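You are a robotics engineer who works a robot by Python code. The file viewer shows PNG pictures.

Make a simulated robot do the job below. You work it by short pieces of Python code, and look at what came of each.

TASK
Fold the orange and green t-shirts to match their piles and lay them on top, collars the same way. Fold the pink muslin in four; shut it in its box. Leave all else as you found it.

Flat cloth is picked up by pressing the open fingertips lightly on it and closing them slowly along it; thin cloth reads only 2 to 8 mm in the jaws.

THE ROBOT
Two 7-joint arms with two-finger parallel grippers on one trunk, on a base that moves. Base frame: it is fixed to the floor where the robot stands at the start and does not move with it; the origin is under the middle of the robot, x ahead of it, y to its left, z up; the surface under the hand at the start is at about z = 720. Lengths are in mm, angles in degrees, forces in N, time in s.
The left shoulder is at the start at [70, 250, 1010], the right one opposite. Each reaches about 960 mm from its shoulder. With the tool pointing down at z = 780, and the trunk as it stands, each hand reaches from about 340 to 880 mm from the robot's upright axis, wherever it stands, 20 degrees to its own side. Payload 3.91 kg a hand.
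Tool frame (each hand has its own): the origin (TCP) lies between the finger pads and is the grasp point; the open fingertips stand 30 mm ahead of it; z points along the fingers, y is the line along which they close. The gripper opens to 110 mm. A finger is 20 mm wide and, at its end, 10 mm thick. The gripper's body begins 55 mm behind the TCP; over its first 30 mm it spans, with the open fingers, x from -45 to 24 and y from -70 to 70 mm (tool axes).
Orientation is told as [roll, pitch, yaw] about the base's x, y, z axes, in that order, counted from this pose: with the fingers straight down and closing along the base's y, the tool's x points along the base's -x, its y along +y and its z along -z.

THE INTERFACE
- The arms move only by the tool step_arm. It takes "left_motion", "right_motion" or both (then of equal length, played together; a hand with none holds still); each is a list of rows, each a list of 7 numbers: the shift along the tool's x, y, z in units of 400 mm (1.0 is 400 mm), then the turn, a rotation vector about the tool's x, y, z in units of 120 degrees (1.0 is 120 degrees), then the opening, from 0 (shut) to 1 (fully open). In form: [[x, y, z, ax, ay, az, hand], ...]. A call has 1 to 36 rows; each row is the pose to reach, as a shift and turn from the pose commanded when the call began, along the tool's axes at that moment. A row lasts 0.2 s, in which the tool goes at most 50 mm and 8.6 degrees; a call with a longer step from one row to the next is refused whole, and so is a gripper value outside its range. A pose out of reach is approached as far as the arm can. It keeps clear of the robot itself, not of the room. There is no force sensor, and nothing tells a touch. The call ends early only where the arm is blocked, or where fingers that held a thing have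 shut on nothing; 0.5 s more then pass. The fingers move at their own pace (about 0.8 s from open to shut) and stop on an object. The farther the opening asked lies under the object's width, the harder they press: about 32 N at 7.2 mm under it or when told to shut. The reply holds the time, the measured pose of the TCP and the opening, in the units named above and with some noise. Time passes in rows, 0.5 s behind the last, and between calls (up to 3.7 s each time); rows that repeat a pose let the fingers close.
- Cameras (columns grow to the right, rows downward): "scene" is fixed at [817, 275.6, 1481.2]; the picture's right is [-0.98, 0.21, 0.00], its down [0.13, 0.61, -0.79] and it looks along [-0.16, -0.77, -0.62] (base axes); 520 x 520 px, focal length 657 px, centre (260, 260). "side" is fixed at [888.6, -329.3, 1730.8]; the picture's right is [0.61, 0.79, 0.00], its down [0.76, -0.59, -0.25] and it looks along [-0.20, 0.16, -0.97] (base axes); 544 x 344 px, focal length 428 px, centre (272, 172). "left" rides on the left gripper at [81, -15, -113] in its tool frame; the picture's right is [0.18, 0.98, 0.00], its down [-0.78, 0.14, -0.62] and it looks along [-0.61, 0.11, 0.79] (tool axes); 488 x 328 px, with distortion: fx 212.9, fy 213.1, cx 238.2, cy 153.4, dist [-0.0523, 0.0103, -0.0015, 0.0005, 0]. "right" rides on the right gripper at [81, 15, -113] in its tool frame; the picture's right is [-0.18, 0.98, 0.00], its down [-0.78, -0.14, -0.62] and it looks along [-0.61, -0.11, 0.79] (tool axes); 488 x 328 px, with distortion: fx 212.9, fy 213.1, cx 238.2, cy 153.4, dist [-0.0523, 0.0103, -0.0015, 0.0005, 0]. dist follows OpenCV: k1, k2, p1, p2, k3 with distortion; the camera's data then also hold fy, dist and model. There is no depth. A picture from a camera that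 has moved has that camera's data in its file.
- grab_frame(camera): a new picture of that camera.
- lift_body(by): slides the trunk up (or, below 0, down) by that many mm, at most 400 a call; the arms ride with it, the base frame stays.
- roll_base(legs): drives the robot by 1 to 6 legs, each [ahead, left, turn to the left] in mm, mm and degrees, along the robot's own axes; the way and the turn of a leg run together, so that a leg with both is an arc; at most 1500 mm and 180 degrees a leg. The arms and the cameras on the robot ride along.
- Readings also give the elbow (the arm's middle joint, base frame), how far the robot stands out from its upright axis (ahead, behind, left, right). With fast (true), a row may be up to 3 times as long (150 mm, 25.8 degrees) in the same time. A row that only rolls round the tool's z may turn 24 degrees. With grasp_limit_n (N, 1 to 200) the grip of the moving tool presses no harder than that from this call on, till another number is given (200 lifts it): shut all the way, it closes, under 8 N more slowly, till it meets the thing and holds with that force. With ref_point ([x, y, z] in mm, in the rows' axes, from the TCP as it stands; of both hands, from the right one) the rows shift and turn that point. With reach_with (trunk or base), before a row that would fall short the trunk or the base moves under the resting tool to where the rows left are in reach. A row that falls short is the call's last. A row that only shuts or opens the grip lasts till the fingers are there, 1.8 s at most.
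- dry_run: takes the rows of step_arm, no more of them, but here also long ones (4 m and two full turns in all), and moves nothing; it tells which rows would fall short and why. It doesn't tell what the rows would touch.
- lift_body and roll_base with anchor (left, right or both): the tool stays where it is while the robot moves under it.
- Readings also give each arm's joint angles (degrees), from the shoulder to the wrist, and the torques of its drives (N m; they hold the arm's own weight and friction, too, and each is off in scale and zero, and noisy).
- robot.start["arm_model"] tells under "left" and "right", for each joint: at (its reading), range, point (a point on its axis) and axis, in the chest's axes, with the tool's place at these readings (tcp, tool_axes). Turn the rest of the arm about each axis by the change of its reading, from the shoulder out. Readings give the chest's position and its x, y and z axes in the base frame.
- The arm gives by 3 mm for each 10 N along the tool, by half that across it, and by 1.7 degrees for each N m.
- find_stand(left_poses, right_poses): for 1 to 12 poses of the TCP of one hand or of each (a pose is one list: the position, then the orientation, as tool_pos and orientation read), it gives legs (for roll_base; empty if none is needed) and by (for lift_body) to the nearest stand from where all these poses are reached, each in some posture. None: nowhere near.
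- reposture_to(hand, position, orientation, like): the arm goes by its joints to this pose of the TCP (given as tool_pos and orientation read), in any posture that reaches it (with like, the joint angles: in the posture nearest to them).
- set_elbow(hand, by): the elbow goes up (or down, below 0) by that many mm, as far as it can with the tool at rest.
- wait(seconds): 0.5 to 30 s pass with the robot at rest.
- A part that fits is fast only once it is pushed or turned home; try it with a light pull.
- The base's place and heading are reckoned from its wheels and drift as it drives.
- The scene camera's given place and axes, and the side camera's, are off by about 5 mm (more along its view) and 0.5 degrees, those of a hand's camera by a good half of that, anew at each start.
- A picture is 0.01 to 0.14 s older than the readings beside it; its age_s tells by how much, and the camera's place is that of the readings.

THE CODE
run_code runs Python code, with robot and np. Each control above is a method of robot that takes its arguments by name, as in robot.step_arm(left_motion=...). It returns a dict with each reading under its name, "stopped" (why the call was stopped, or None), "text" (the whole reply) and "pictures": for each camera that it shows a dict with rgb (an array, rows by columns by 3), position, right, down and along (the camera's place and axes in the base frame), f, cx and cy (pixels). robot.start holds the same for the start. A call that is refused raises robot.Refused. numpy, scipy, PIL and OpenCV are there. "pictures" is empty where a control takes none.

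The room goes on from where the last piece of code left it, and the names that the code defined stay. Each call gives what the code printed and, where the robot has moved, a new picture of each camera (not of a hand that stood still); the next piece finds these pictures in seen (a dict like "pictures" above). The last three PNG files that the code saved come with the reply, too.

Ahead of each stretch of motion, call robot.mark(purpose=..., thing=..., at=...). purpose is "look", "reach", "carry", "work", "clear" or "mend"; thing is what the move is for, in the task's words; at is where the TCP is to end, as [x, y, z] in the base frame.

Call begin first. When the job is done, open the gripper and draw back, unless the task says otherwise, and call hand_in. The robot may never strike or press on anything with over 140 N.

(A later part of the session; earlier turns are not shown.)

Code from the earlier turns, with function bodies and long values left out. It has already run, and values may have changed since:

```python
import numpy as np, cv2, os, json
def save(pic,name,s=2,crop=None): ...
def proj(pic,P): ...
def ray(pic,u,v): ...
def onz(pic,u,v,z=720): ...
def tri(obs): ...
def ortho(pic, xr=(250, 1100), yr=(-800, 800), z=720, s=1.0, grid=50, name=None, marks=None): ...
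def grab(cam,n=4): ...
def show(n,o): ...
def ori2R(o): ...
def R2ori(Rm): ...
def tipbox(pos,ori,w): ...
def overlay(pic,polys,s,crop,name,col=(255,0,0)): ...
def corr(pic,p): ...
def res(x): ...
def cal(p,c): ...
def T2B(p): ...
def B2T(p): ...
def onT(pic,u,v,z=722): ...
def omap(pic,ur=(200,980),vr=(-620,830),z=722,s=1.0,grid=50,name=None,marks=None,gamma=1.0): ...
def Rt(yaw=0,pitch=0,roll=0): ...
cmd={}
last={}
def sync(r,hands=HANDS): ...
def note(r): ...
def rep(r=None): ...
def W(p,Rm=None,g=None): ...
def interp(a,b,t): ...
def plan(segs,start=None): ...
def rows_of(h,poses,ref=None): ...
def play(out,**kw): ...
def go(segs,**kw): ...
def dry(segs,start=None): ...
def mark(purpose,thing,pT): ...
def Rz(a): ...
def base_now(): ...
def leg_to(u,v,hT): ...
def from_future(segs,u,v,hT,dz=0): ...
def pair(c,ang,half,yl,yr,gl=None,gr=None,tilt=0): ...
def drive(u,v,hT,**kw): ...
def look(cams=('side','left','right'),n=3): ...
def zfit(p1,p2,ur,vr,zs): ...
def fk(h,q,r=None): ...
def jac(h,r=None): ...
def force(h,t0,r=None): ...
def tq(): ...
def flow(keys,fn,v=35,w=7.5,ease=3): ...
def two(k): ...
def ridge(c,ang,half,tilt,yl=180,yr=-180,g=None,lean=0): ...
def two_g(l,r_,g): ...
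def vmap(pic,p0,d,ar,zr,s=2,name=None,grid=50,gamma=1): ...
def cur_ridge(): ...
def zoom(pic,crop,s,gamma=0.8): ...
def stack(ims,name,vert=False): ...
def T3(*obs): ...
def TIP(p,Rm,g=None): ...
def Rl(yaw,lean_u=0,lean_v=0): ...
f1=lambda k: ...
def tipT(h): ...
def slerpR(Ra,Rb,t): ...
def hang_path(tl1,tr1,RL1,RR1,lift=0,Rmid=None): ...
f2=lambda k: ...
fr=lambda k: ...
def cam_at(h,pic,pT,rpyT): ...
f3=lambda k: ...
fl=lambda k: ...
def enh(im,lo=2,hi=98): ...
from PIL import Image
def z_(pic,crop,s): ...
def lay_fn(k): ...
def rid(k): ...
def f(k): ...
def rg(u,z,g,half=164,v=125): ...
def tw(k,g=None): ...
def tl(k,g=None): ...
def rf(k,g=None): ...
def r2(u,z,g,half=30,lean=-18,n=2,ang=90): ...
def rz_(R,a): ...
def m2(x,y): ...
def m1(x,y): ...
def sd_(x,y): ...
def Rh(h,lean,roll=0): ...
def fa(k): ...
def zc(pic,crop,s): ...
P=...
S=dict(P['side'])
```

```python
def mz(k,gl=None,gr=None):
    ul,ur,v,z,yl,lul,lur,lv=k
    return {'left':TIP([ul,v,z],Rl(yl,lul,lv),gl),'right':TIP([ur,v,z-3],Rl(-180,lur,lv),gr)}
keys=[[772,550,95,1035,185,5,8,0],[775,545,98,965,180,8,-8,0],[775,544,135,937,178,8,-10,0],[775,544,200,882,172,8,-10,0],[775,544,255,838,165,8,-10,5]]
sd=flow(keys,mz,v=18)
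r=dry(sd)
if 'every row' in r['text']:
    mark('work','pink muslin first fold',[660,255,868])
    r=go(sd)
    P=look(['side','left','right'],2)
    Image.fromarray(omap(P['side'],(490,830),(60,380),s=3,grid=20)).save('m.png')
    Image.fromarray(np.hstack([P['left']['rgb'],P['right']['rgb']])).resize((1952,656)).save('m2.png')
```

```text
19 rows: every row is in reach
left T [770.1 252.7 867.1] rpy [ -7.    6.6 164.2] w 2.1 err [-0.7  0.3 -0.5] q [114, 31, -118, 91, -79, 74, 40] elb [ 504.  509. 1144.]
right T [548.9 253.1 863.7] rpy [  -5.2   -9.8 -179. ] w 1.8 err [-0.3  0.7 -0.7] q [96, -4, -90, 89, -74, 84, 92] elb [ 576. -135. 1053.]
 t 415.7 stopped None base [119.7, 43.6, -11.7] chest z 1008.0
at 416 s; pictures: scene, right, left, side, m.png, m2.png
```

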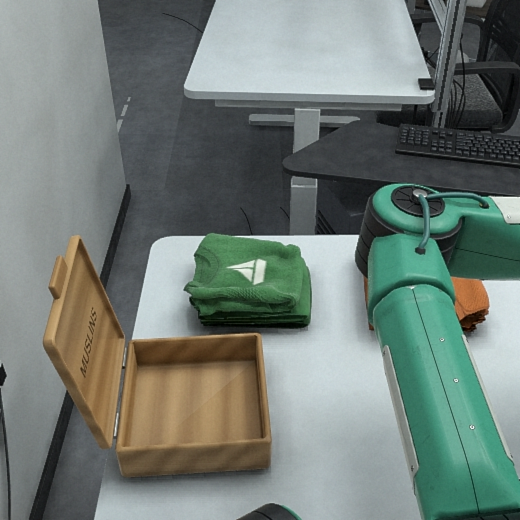

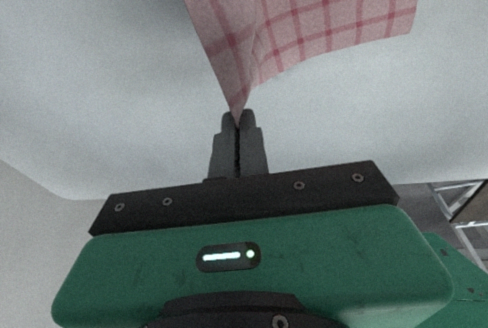

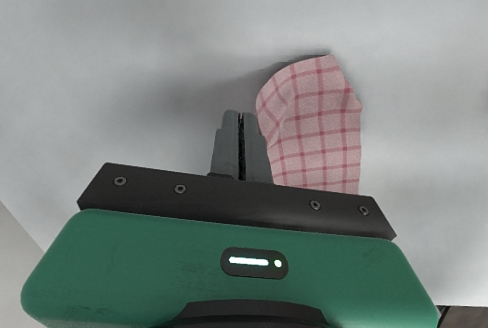

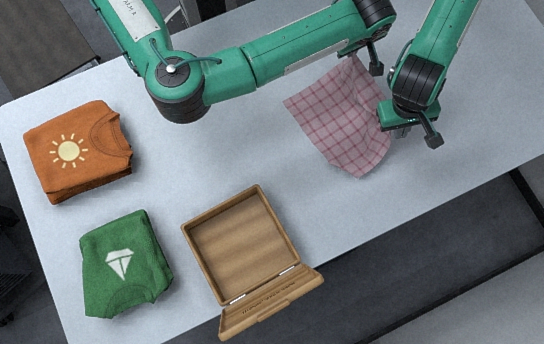

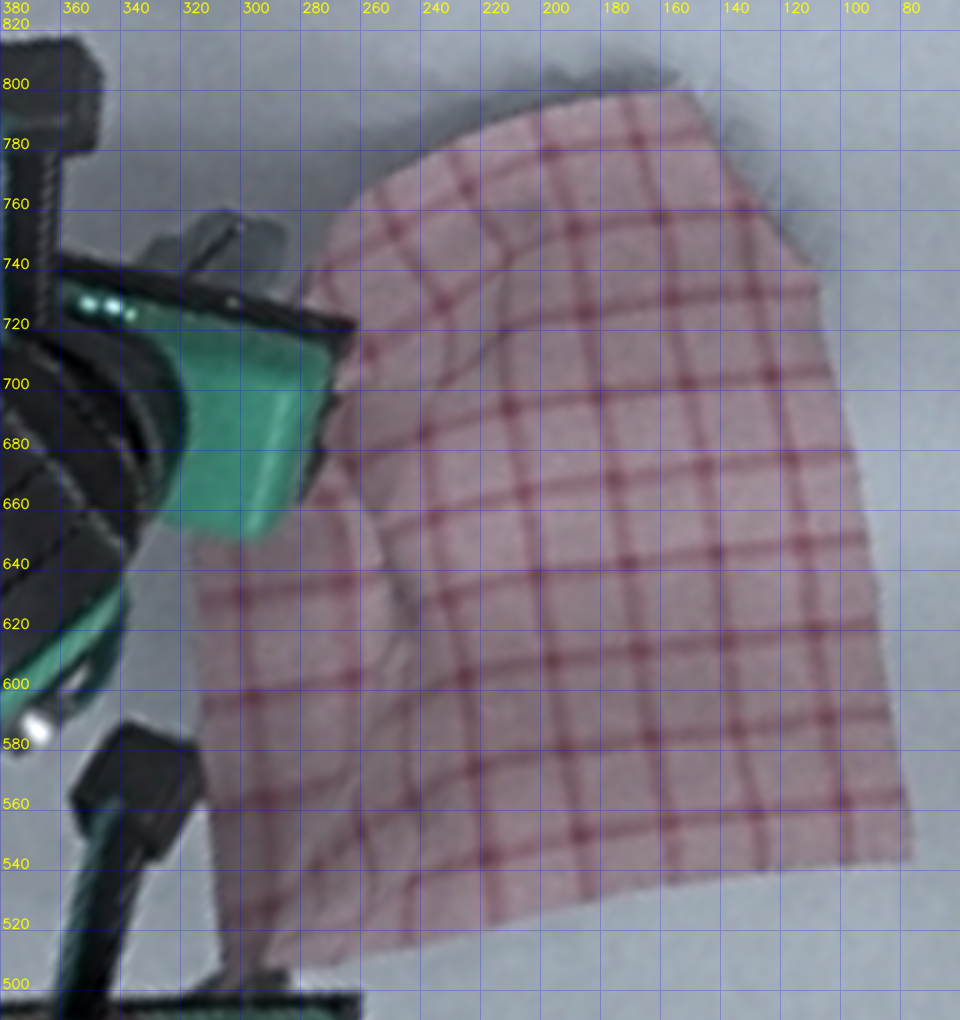

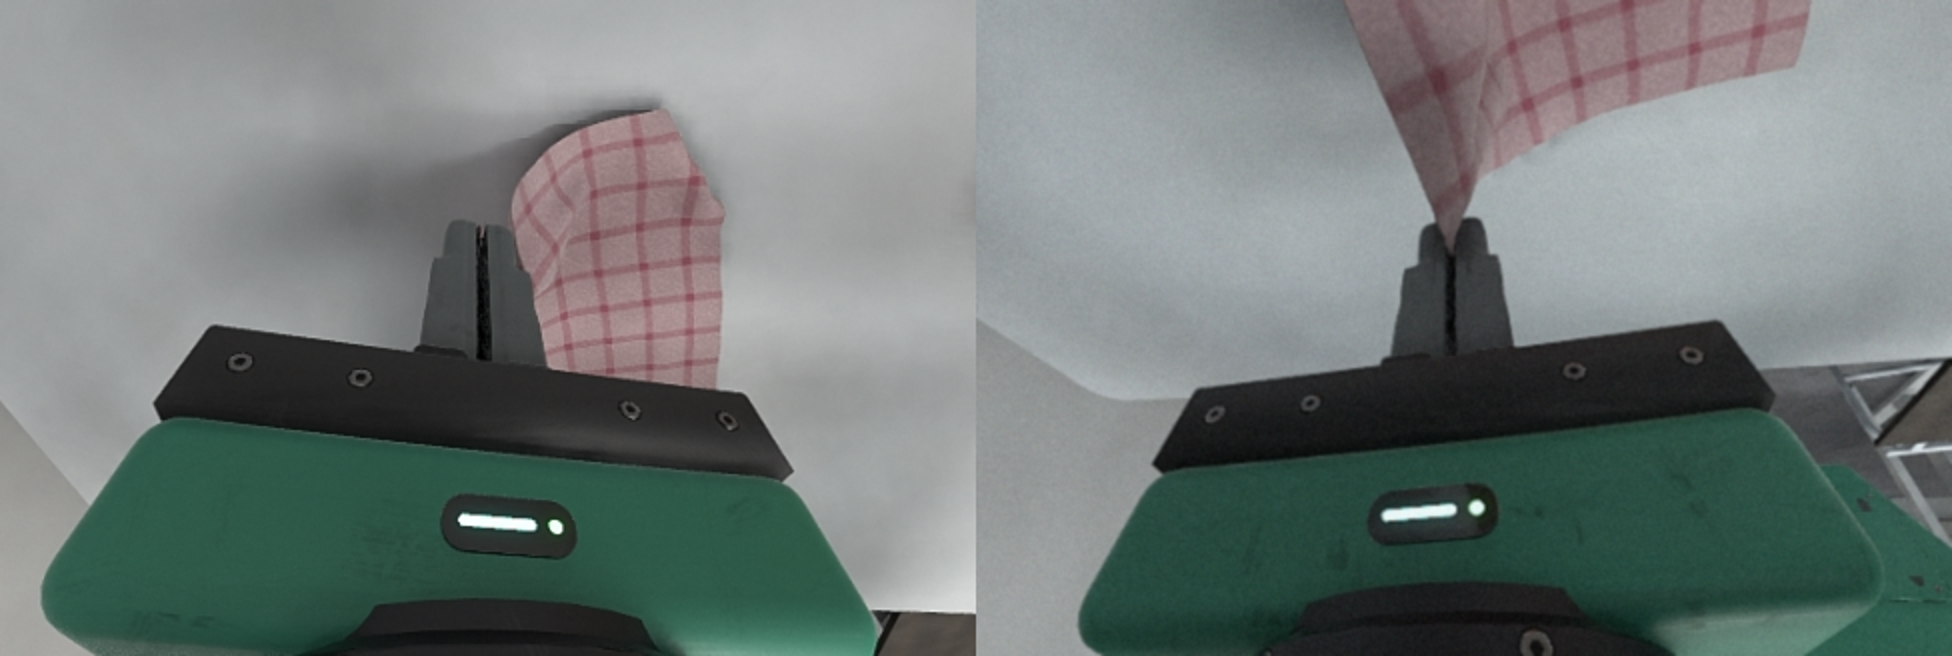

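```python
keys=[[775,544,255,838,165,8,-10,5],[783,541,285,836,165,8,-10,0],[786,541,345,834,168,8,-10,-5]]
sd=flow(keys,mz,v=16,ease=2)
r=dry(sd)
if 'every row' in r['text']:
    mark('work','pink muslin first fold',[663,345,864])
    r=go(sd)
    P=look(['side','left','right'],2)
    Image.fromarray(omap(P['side'],(490,830),(120,440),s=3,grid=20)).save('m.png')
    Image.fromarray(np.hstack([P['left']['rgb'],P['right']['rgb']])).resize((1952,656)).save('m2.png')
```

```text
9 rows: every row is in reach
left T [781.  347.7 863. ] rpy [  3.2   8.8 168.6] w 2.1 err [-0.8  0.1 -0.6] q [112, 44, -117, 90, -75, 70, 29] elb [ 460.  583. 1115.]
right T [545.7 348.3 859.6] rpy [  4.8  -9.9 179.2] w 1.8 err [-0.5  0.7 -0.8] q [98, -23, -93, 65, -71, 93, 88] elb [ 537.   -8. 1059.]
 t 418.3 stopped None base [119.7, 43.6, -11.7] chest z 1007.6
at 418 s; pictures: scene, right, left, side, m.png, m2.png
```

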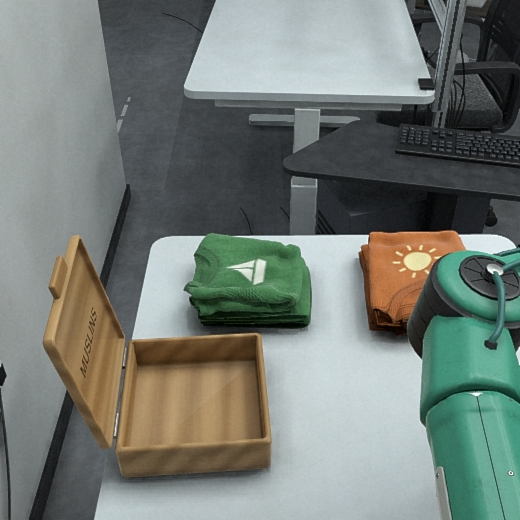

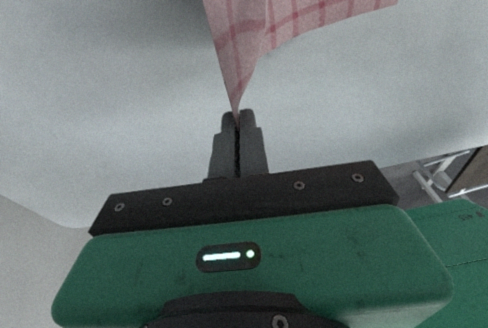

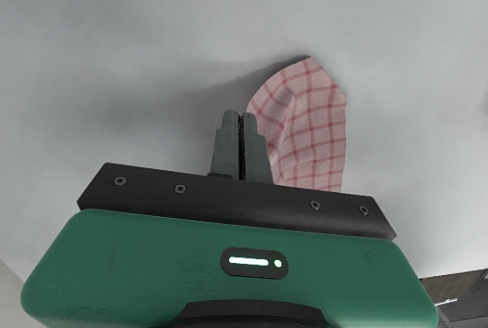

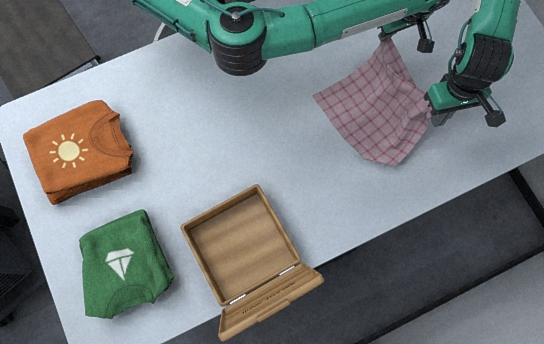

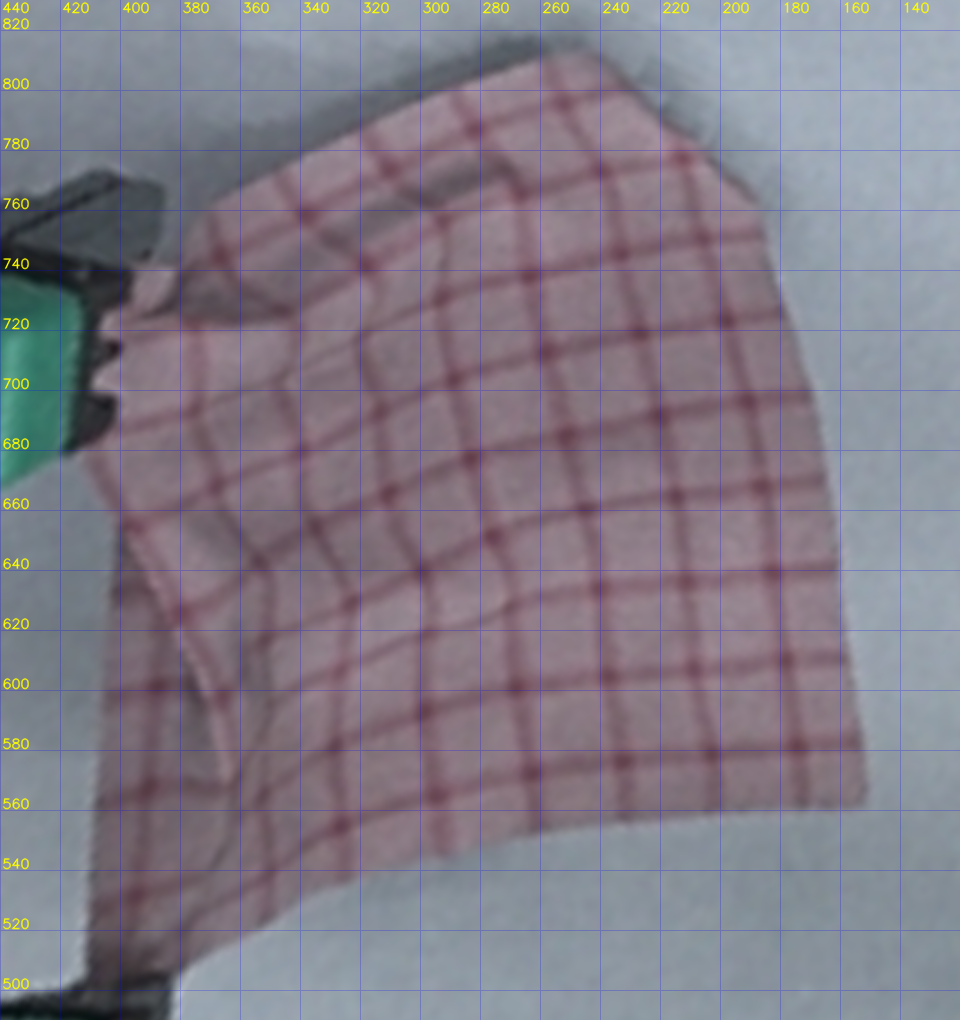

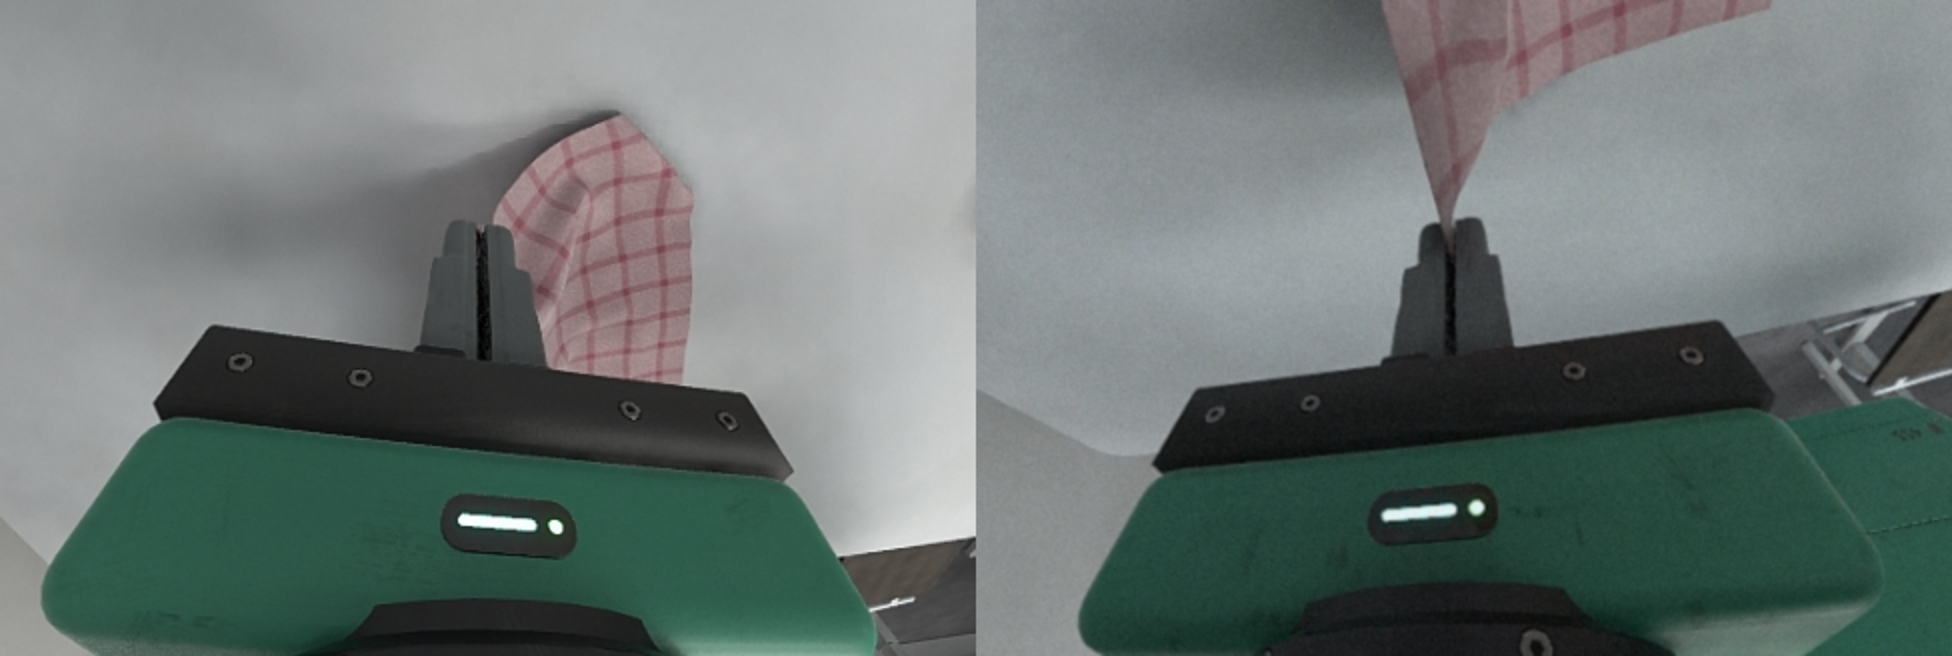

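```python
def m2f(k,g=None):
    return {'left':TIP(k[0:3],Rl(k[6],k[7],k[9]),g),'right':TIP(k[3:6],Rl(-175,k[8],k[9]),g)}
keys=[[786,345,834,541,345,831,168,8,-10,-5],[785,395,790,540,378,787,175,6,-8,-14],[783,443,735,540,412,733,182,4,-5,-25]]
sd=flow(keys,m2f,v=18,ease=2)
rel=[m2f([784,447,735,540,416,734,182,4,-5,-22],12)|{'n':2},m2f([786,454,739,539,423,738,182,4,-5,-18],26)|{'n':2},m2f([790,462,755,536,432,755,182,4,-3,-12],36)|{'n':2},m2f([795,450,810,525,420,810,188,4,0,0],40)|{'n':3}]
r=dry(sd+rel)
if 'every row' in r['text']:
    mark('work','pink muslin spread flat',[661,428,761])
    r=go(sd)
    mark('clear','pink muslin',[660,435,840])
    r=go(rel)
    P=look(['side','left','right'],3)
    Image.fromarray(omap(P['side'],(490,850),(120,520),s=3,grid=20)).save('m.png')
    Image.fromarray(np.hstack([omap(P[c],(490,850),(130,520),s=2.5,grid=20) for c in ('left','right')])).save('m2.png')
```

```text
20 rows: right hand would fall short: row 2, 3, 4, 5, 6, 7, 8, 9, 10, 11, 12, 13, 14, 15, 16, 17, 18, 19, 20 (row 2: joint 2 at its end (1 is at the shoulder); short by 11.0 mm and 2.0 degrees; no clear posture reaches the last pose from here; it does with the base 71.0 mm ahead and 71.0 to the left; it does with the tool turned by [30.0, -4.0, 0.0] degrees about the base axes; with reach_with the robot looks for a place from which the rows are in reach)
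at 418 s; pictures: scene, side
```

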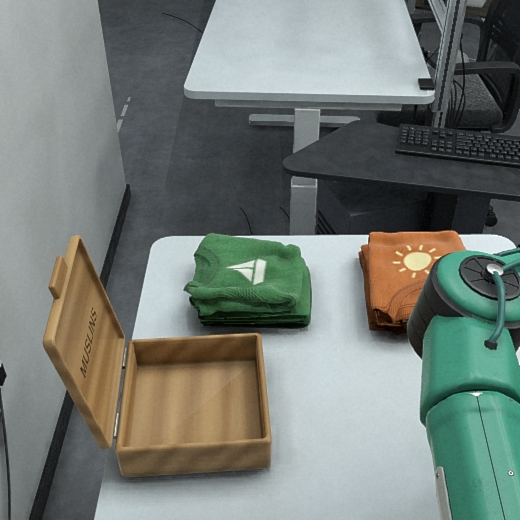

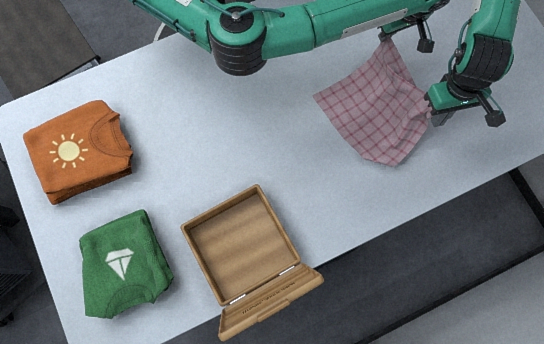

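```python
def m2f(k,g=None):
    return {'left':TIP(k[0:3],Rl(k[6],k[7],k[9]),g),'right':TIP(k[3:6],Rl(-177,k[8],k[10]),g)}
for lv in (8,15,22,30):
    keys=[[786,345,834,541,345,831,168,8,-10,-5,-5],[785,395,790,540,378,787,175,6,-12,-14,lv*0.45],[783,443,735,540,414,733,182,4,-12,-25,lv]]
    sd=flow(keys,m2f,v=18,ease=2)
    rel=[m2f([784,447,735,540,418,734,182,4,-12,-22,lv+1],12)|{'n':2},m2f([786,454,739,539,425,738,182,4,-12,-18,lv+3],26)|{'n':2},m2f([790,462,755,537,430,755,182,4,-12,-12,lv+4],36)|{'n':2},m2f([797,445,815,535,400,815,188,4,-8,0,lv],40)|{'n':3}]
    print(lv); r=dry(sd+rel)
    if 'every row' in r['text']: break
if 'every row' in r['text']:
    mark('work','pink muslin spread flat',[661,428,761])
    r=go(sd)
    mark('clear','pink muslin',[666,422,845])
    r=go(rel)
    P=look(['side','left','right'],3)
    Image.fromarray(omap(P['side'],(490,850),(120,520),s=3,grid=20)).save('m.png')
    Image.fromarray(np.hstack([omap(P[c],(490,850),(130,520),s=2.5,grid=20) for c in ('left','right')])).save('m2.png')
```

```text
8
20 rows: right hand would fall short: row 7, 8, 9, 10, 11, 12, 13, 14, 15, 16, 17, 18, 19, 20 (row 7: joint 2 at its end (1 is at the shoulder); short by 12.0 mm and 1.0 degrees; no clear posture reaches the last pose from here; it does with the base 71.0 mm ahead and 71.0 to the left; it does with the tool turned by [15.0, -2.0, -2.0] degrees about the base axes; with reach_with the robot looks for a place from which the rows are in reach)
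15
20 rows: every row is in reach
left T [780.7 456.1 762.4] rpy [  25.1    2.9 -176.5] w 2.1 err [-0.2  0.4  0.3] q [97, 55, -112, 77, -58, 64, 14] elb [ 419.  638. 1031.]
right T [546.1 406.4 761. ] rpy [ -15.9  -10.8 -173.8] w 1.8 err [-0.1  0.  -0.3] q [85, -22, -95, 64, -79, 71, 79] elb [541. -11. 975.]
 t 421.0 stopped None base [119.7, 43.6, -11.7] chest z 1007.3
left T [795.2 445.6 844.6] rpy [   0.4    3.8 -171.9] w 38.6 err [ 0.3  0.6 -0.3] q [112, 47, -121, 81, -75, 75, 37] elb [ 449.  598. 1105.]
right T [538.5 392.  843.1] rpy [ -15.6   -6.9 -174.7] w 38.4 err [-0.7 -0.3 -0.6] q [94, -19, -91, 72, -79, 74, 86] elb [ 550.  -29. 1031.]
 t 423.4 stopped None base [119.7, 43.6, -11.7] chest z 1008.2
at 423 s; pictures: scene, right, left, side, m.png, m2.png
```

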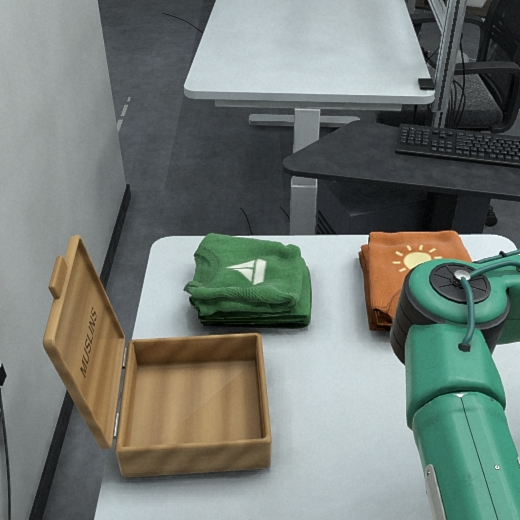

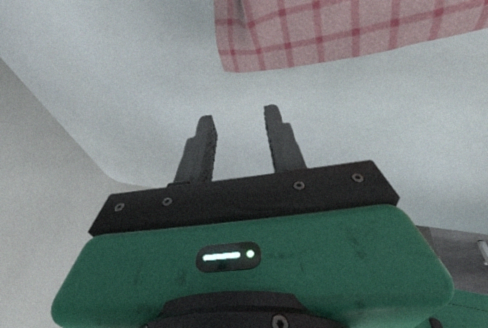

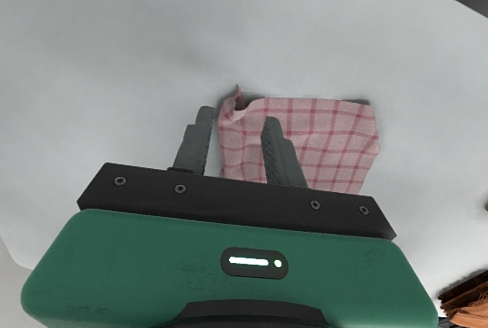

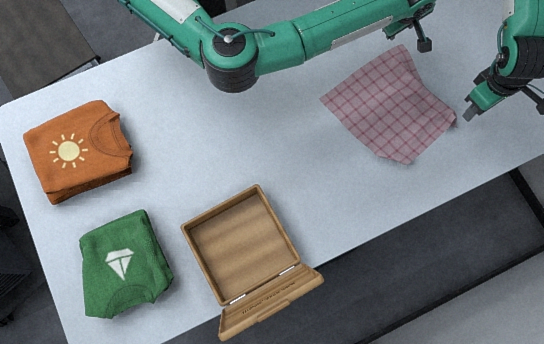

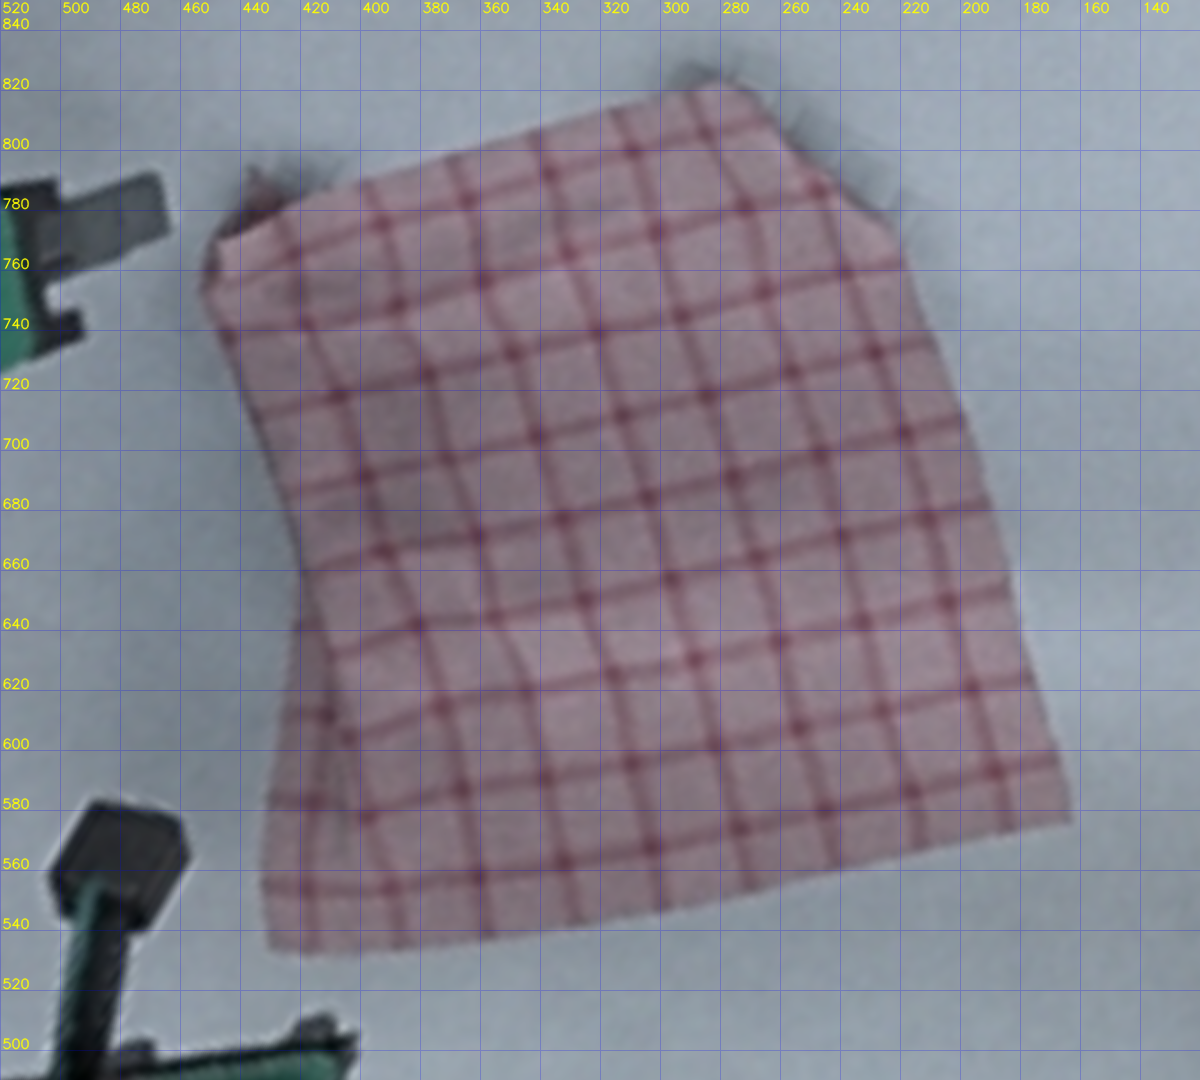

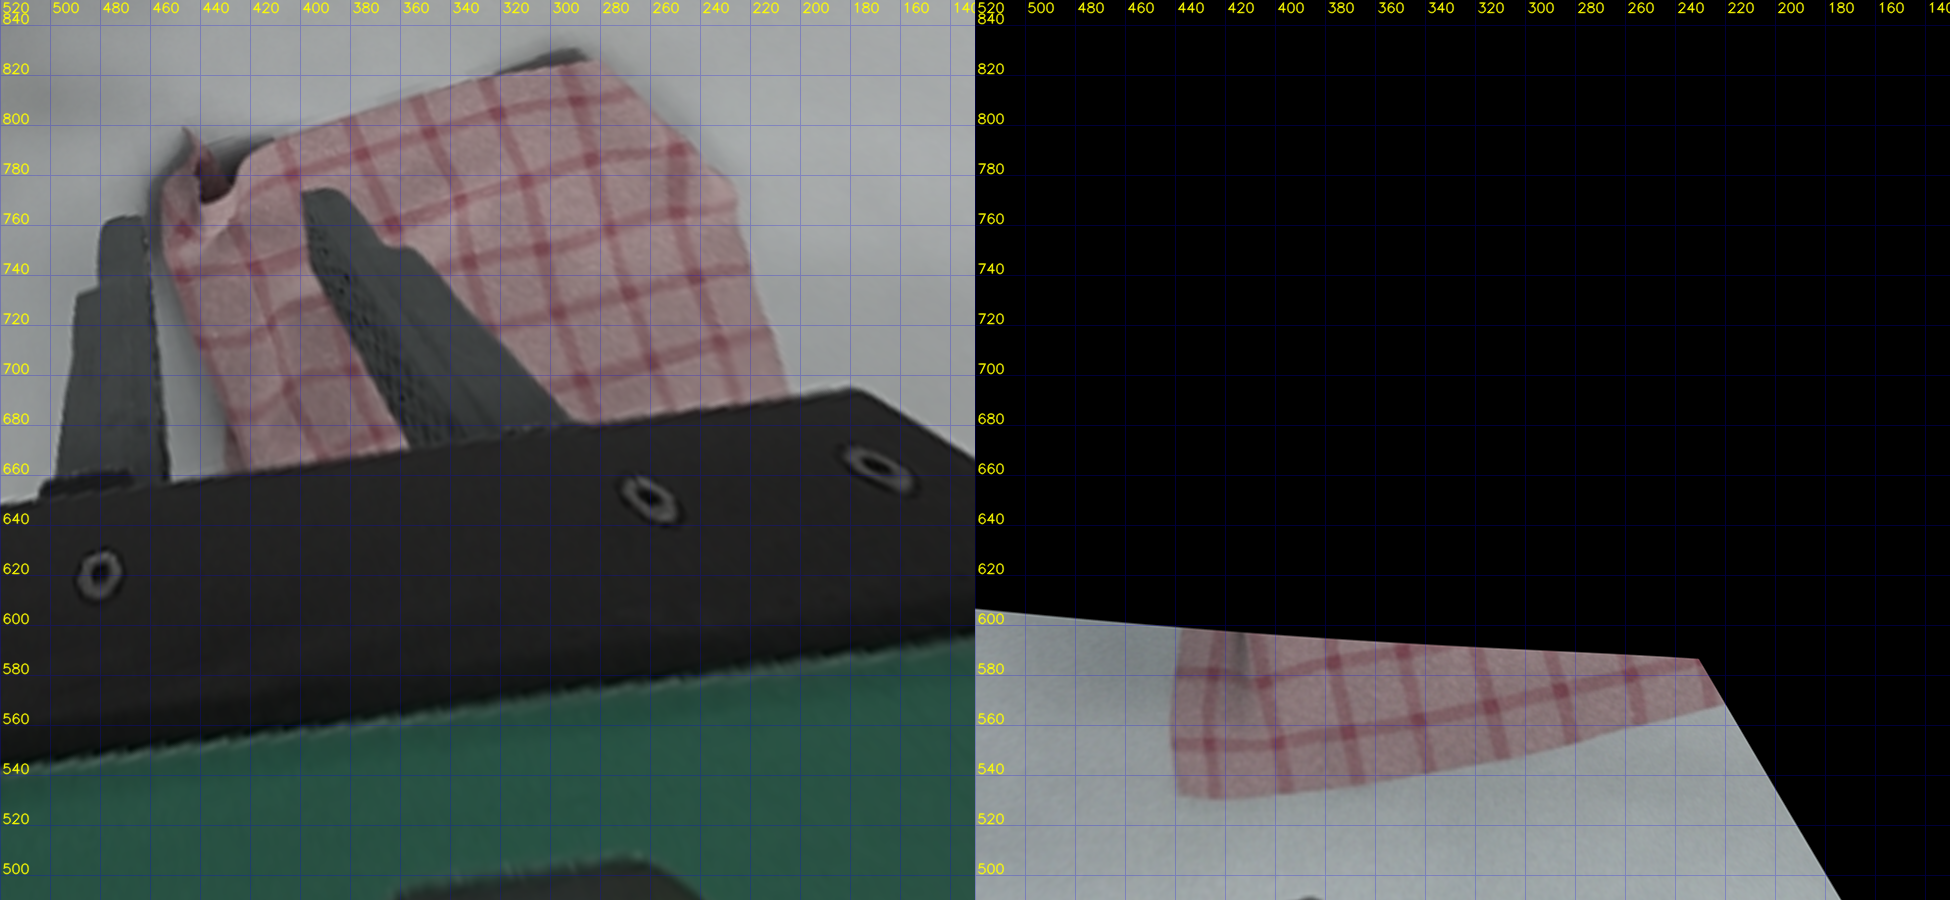

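```python
RL0,RR0=cmd['left'][1],cmd['right'][1]; tl0,tr0=tipT('left'),tipT('right')
RLp=Rt(195.5); RRp=Rt(-164.5)
def fa(k):
    t=k[0]
    return {'left':TIP(k[1:4],slerpR(RL0,RLp,t),34),'right':TIP(k[4:7],slerpR(RR0,RRp,t),34)}
sa=flow([[0,*tl0,*tr0],[0.8,788,385,778,560,325,778],[1,785,368,742,567,307,742]],fa,v=26,ease=2)
r=dry(sa+[fa([1,785,368,718,567,307,718])])
if 'every row' in r['text']:
    mark('reach','pink muslin mid-line',[676,338,749])
    r=go(sa)
    P=look(['left','right'],3)
    a=omap(P['left'],(730,840),(300,440),s=6,grid=10,z=721,marks=[[785,368]]); b=omap(P['right'],(530,640),(240,380),s=6,grid=10,z=721,marks=[[567,307]])
    Image.fromarray(np.hstack([a,b])).save('m.png')
```

```text
8 rows: every row is in reach
left T [784.7 368.  772. ] rpy [ 1.000e-01 -1.000e-01 -1.646e+02] w 33.6 err [-0.3 -0.   0. ] q [106, 40, -122, 83, -74, 70, 52] elb [ 489.  561. 1085.]
right T [566.6 307.1 771.9] rpy [ 0.000e+00  1.000e-01 -1.645e+02] w 33.6 err [-0.4  0.1 -0.1] q [94, -15, -101, 79, -84, 79, 78] elb [ 561.  -60. 1031.]
 t 425.7 stopped None base [119.7, 43.6, -11.7] chest z 1007.8
at 426 s; pictures: scene, right, left, side, m.png
```

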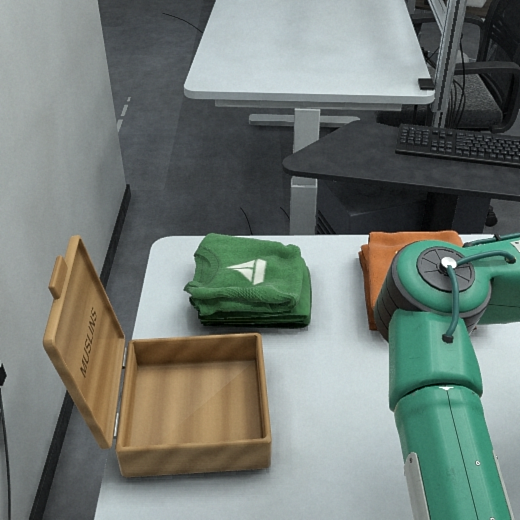

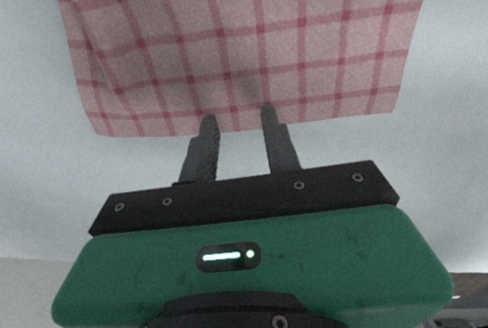

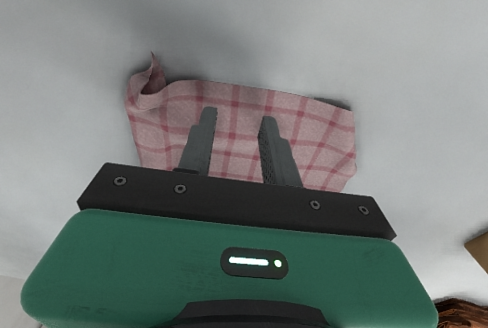

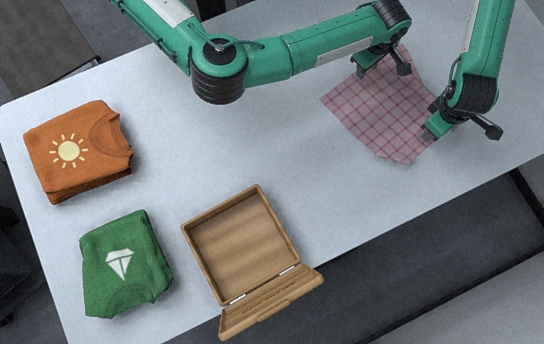

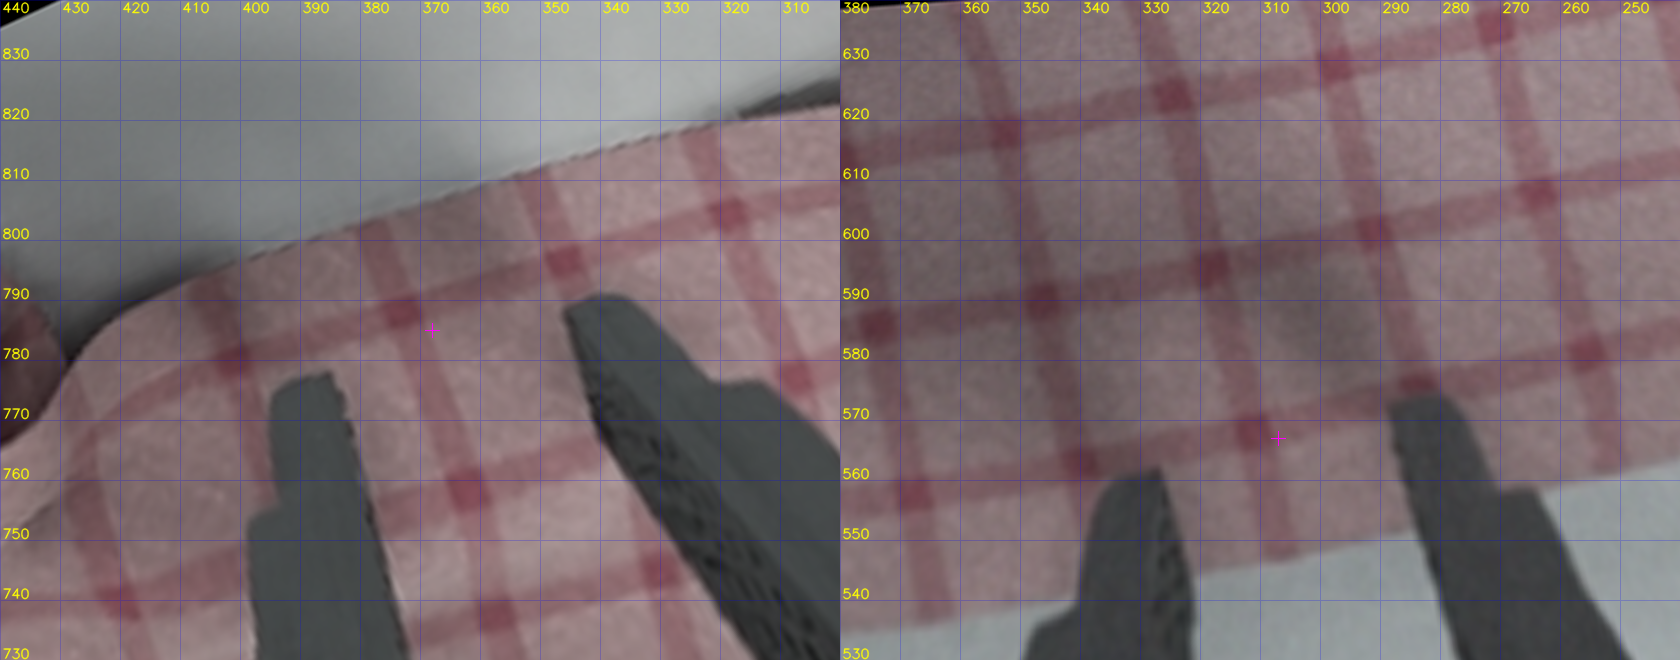

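```python
r=go([fa([1,786.5,369.5,728,564.5,307.5,728])|{'v':14},fa([1,786.5,369.5,718,564.5,307.5,718.5])|{'v':10}])
r=go([{'left':(None,None,0),'right':(None,None,0),'n':8},{'left':(None,None,0),'right':(None,None,0),'n':2}])
cr=cur_ridge(); print(cr)
if last['left_width']>0.8 and last['right_width']>0.8:
    def rm(k,g=None):
        u,v,z,ang,half,tilt,lean=k
        return ridge([u,v,z],ang,half,tilt,180,-180,g,lean)
    H3=[670,290,885,2,cr[4]+1,0,0]
    sl=flow([[*cr,0,0],[cr[0],cr[1],770,cr[3],cr[4],0,0],[672,325,865,9,cr[4]+1,0,0],H3],rm,v=22,w=5)
    r=dry(sl)
    if 'every row' in r['text']:
        mark('work','pink muslin first fold',[670,290,915])
        r=go(sl)
        P=look(['side','left','right'],1)
        Image.fromarray(zc(P['side'],(330,30,470,180),7)).save('m.png')
        Image.fromarray(np.hstack([P['left']['rgb'],P['right']['rgb']])).resize((1952,656)).save('m2.png')
```

```text
left T [786.2 369.3 750.8] rpy [ 0.000e+00  1.000e-01 -1.646e+02] w 33.6 err [-0.3 -0.2  2.8] q [104, 39, -122, 82, -75, 68, 52] elb [ 493.  559. 1074.]
right T [563.8 307.6 752.1] rpy [ 0.000e+00  1.000e-01 -1.645e+02] w 33.6 err [-0.7  0.1  3.6] q [92, -15, -102, 79, -85, 78, 78] elb [ 561.  -56. 1020.]
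 t 426.8 stopped None base [119.7, 43.6, -11.7] chest z 1008.2
left T [786.6 368.9 750.8] rpy [   0.2    0.2 -164.7] w 1.8 err [ 0.1 -0.6  2.8] q [104, 39, -122, 82, -76, 68, 52] elb [ 493.  559. 1073.]
right T [563.8 308.  752.1] rpy [ 1.000e-01  0.000e+00 -1.648e+02] w 2.1 err [-0.7  0.5  3.6] q [92, -15, -102, 78, -85, 78, 78] elb [ 561.  -56. 1020.]
 t 430.3 stopped None base [119.7, 43.6, -11.7] chest z 1007.8
[np.float64(675.5), np.float64(338.5), np.float64(718.2499999999998), np.float64(15.603947145056765), np.float64(115.24783078218864)]
13 rows: every row is in reach
left T [786.2 293.3 915.2] rpy [-1.000e-01  0.000e+00 -1.782e+02] w 1.8 err [ 0.  -0.8  0.2] q [115, 33, -116, 81, -67, 83, 43] elb [ 494.  522. 1148.]
right T [553.6 286.  914.7] rpy [ 2.000e-01  1.000e-01 -1.779e+02] w 2.1 err [-0.2  0.  -0.3] q [106, -11, -91, 83, -75, 88, 92] elb [ 555.  -85. 1113.]
 t 433.2 stopped None base [119.7, 43.6, -11.7] chest z 1007.7
at 434 s; pictures: scene, right, left, side, m.png, m2.png
```

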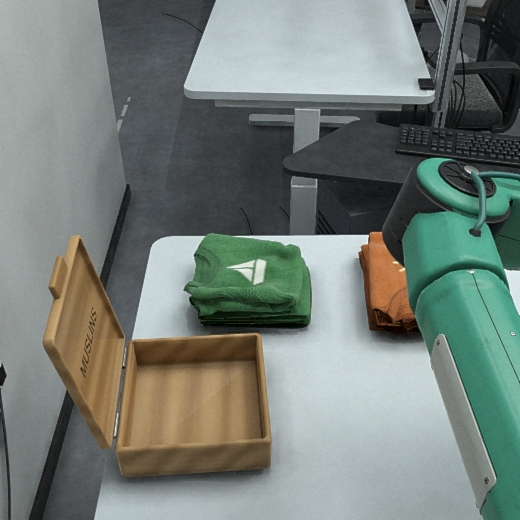

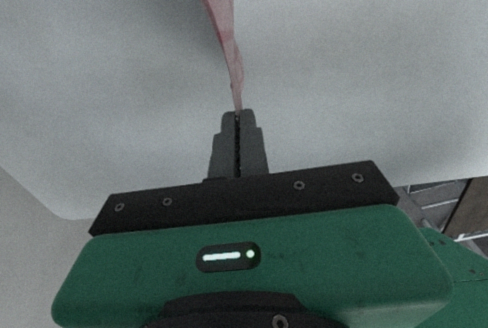

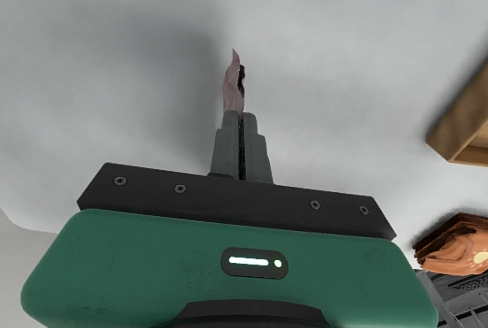

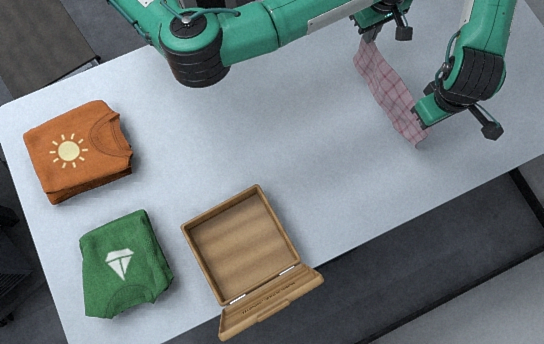

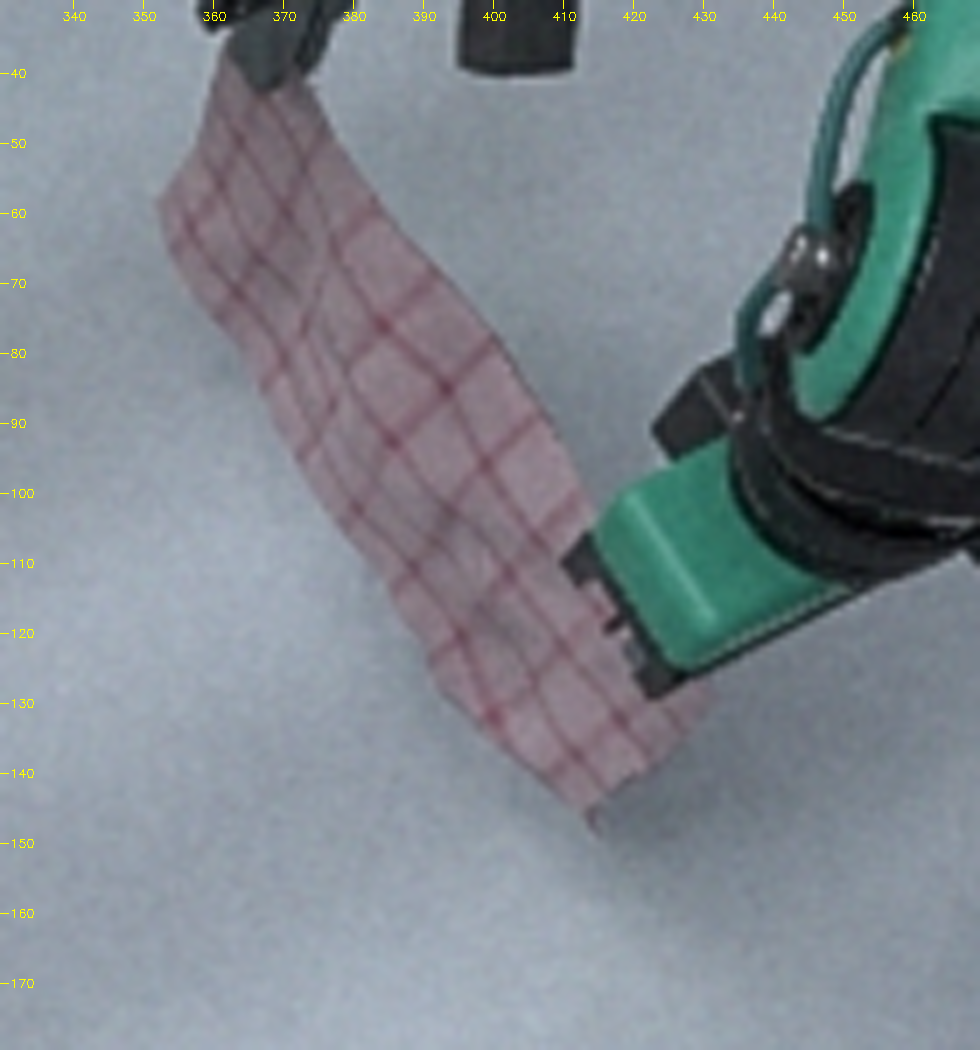

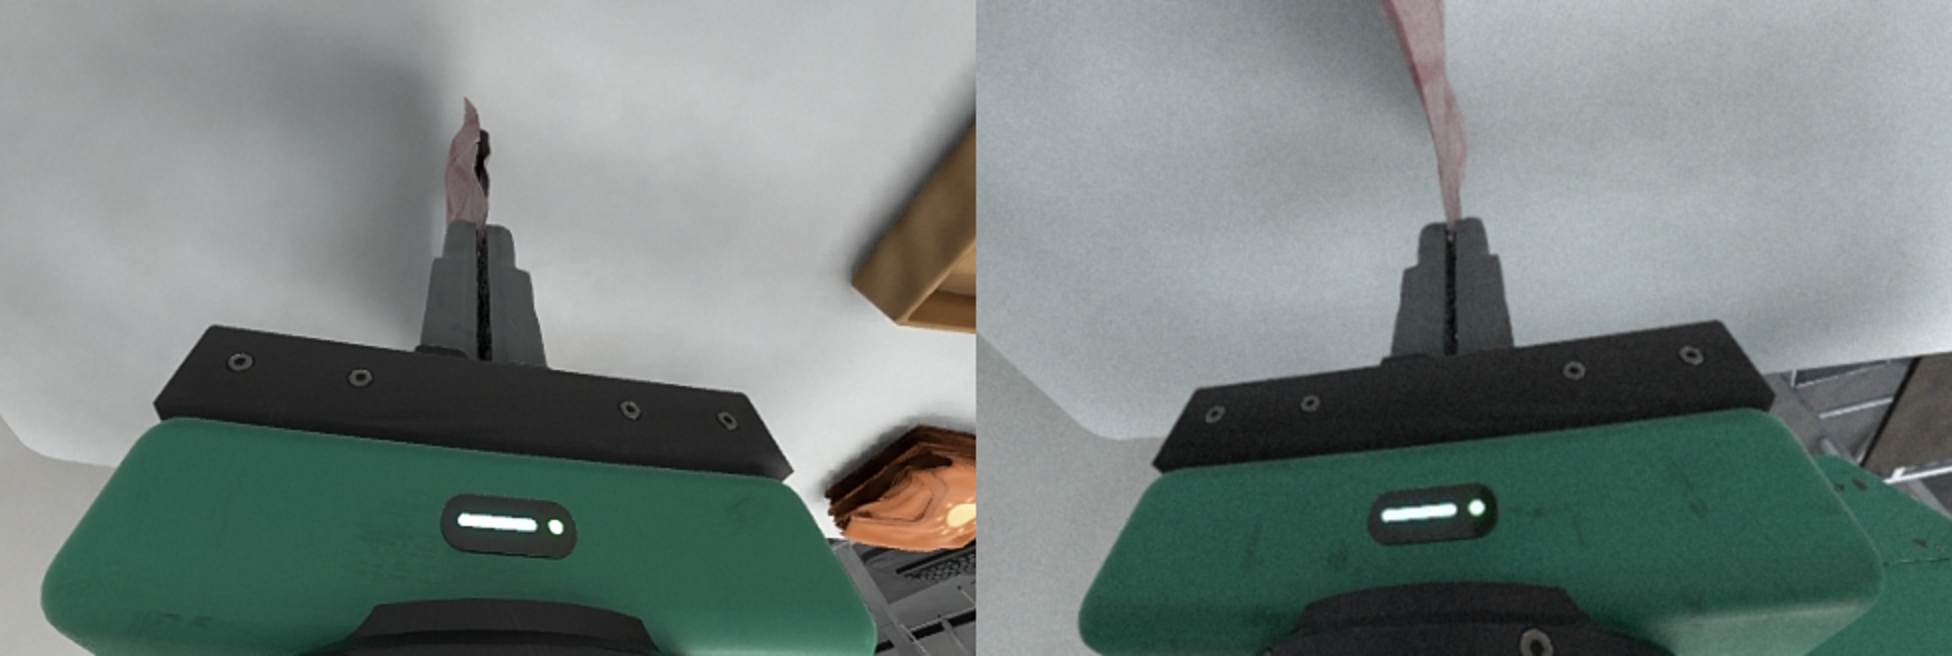

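```python
robot.wait(seconds=1.0)
P=look(['side','left','right'],8)
S=dict(P['side']); S['position']=np.array(S['position'])+T2B([4,7,0])-T2B([0,0,0])
d=Rz(2)@np.array([1.,0,0])
Image.fromarray(vmap(S,[0,290-670*d[1]],d[:2],(500,840),(730,920),s=4,grid=20,gamma=1.3)).save('m.png')
Image.fromarray(zc(P['left'],(205,38,270,122),14)).save('m2.png')
```

```text
at 435 s; pictures: scene, side, m.png, m2.png
```

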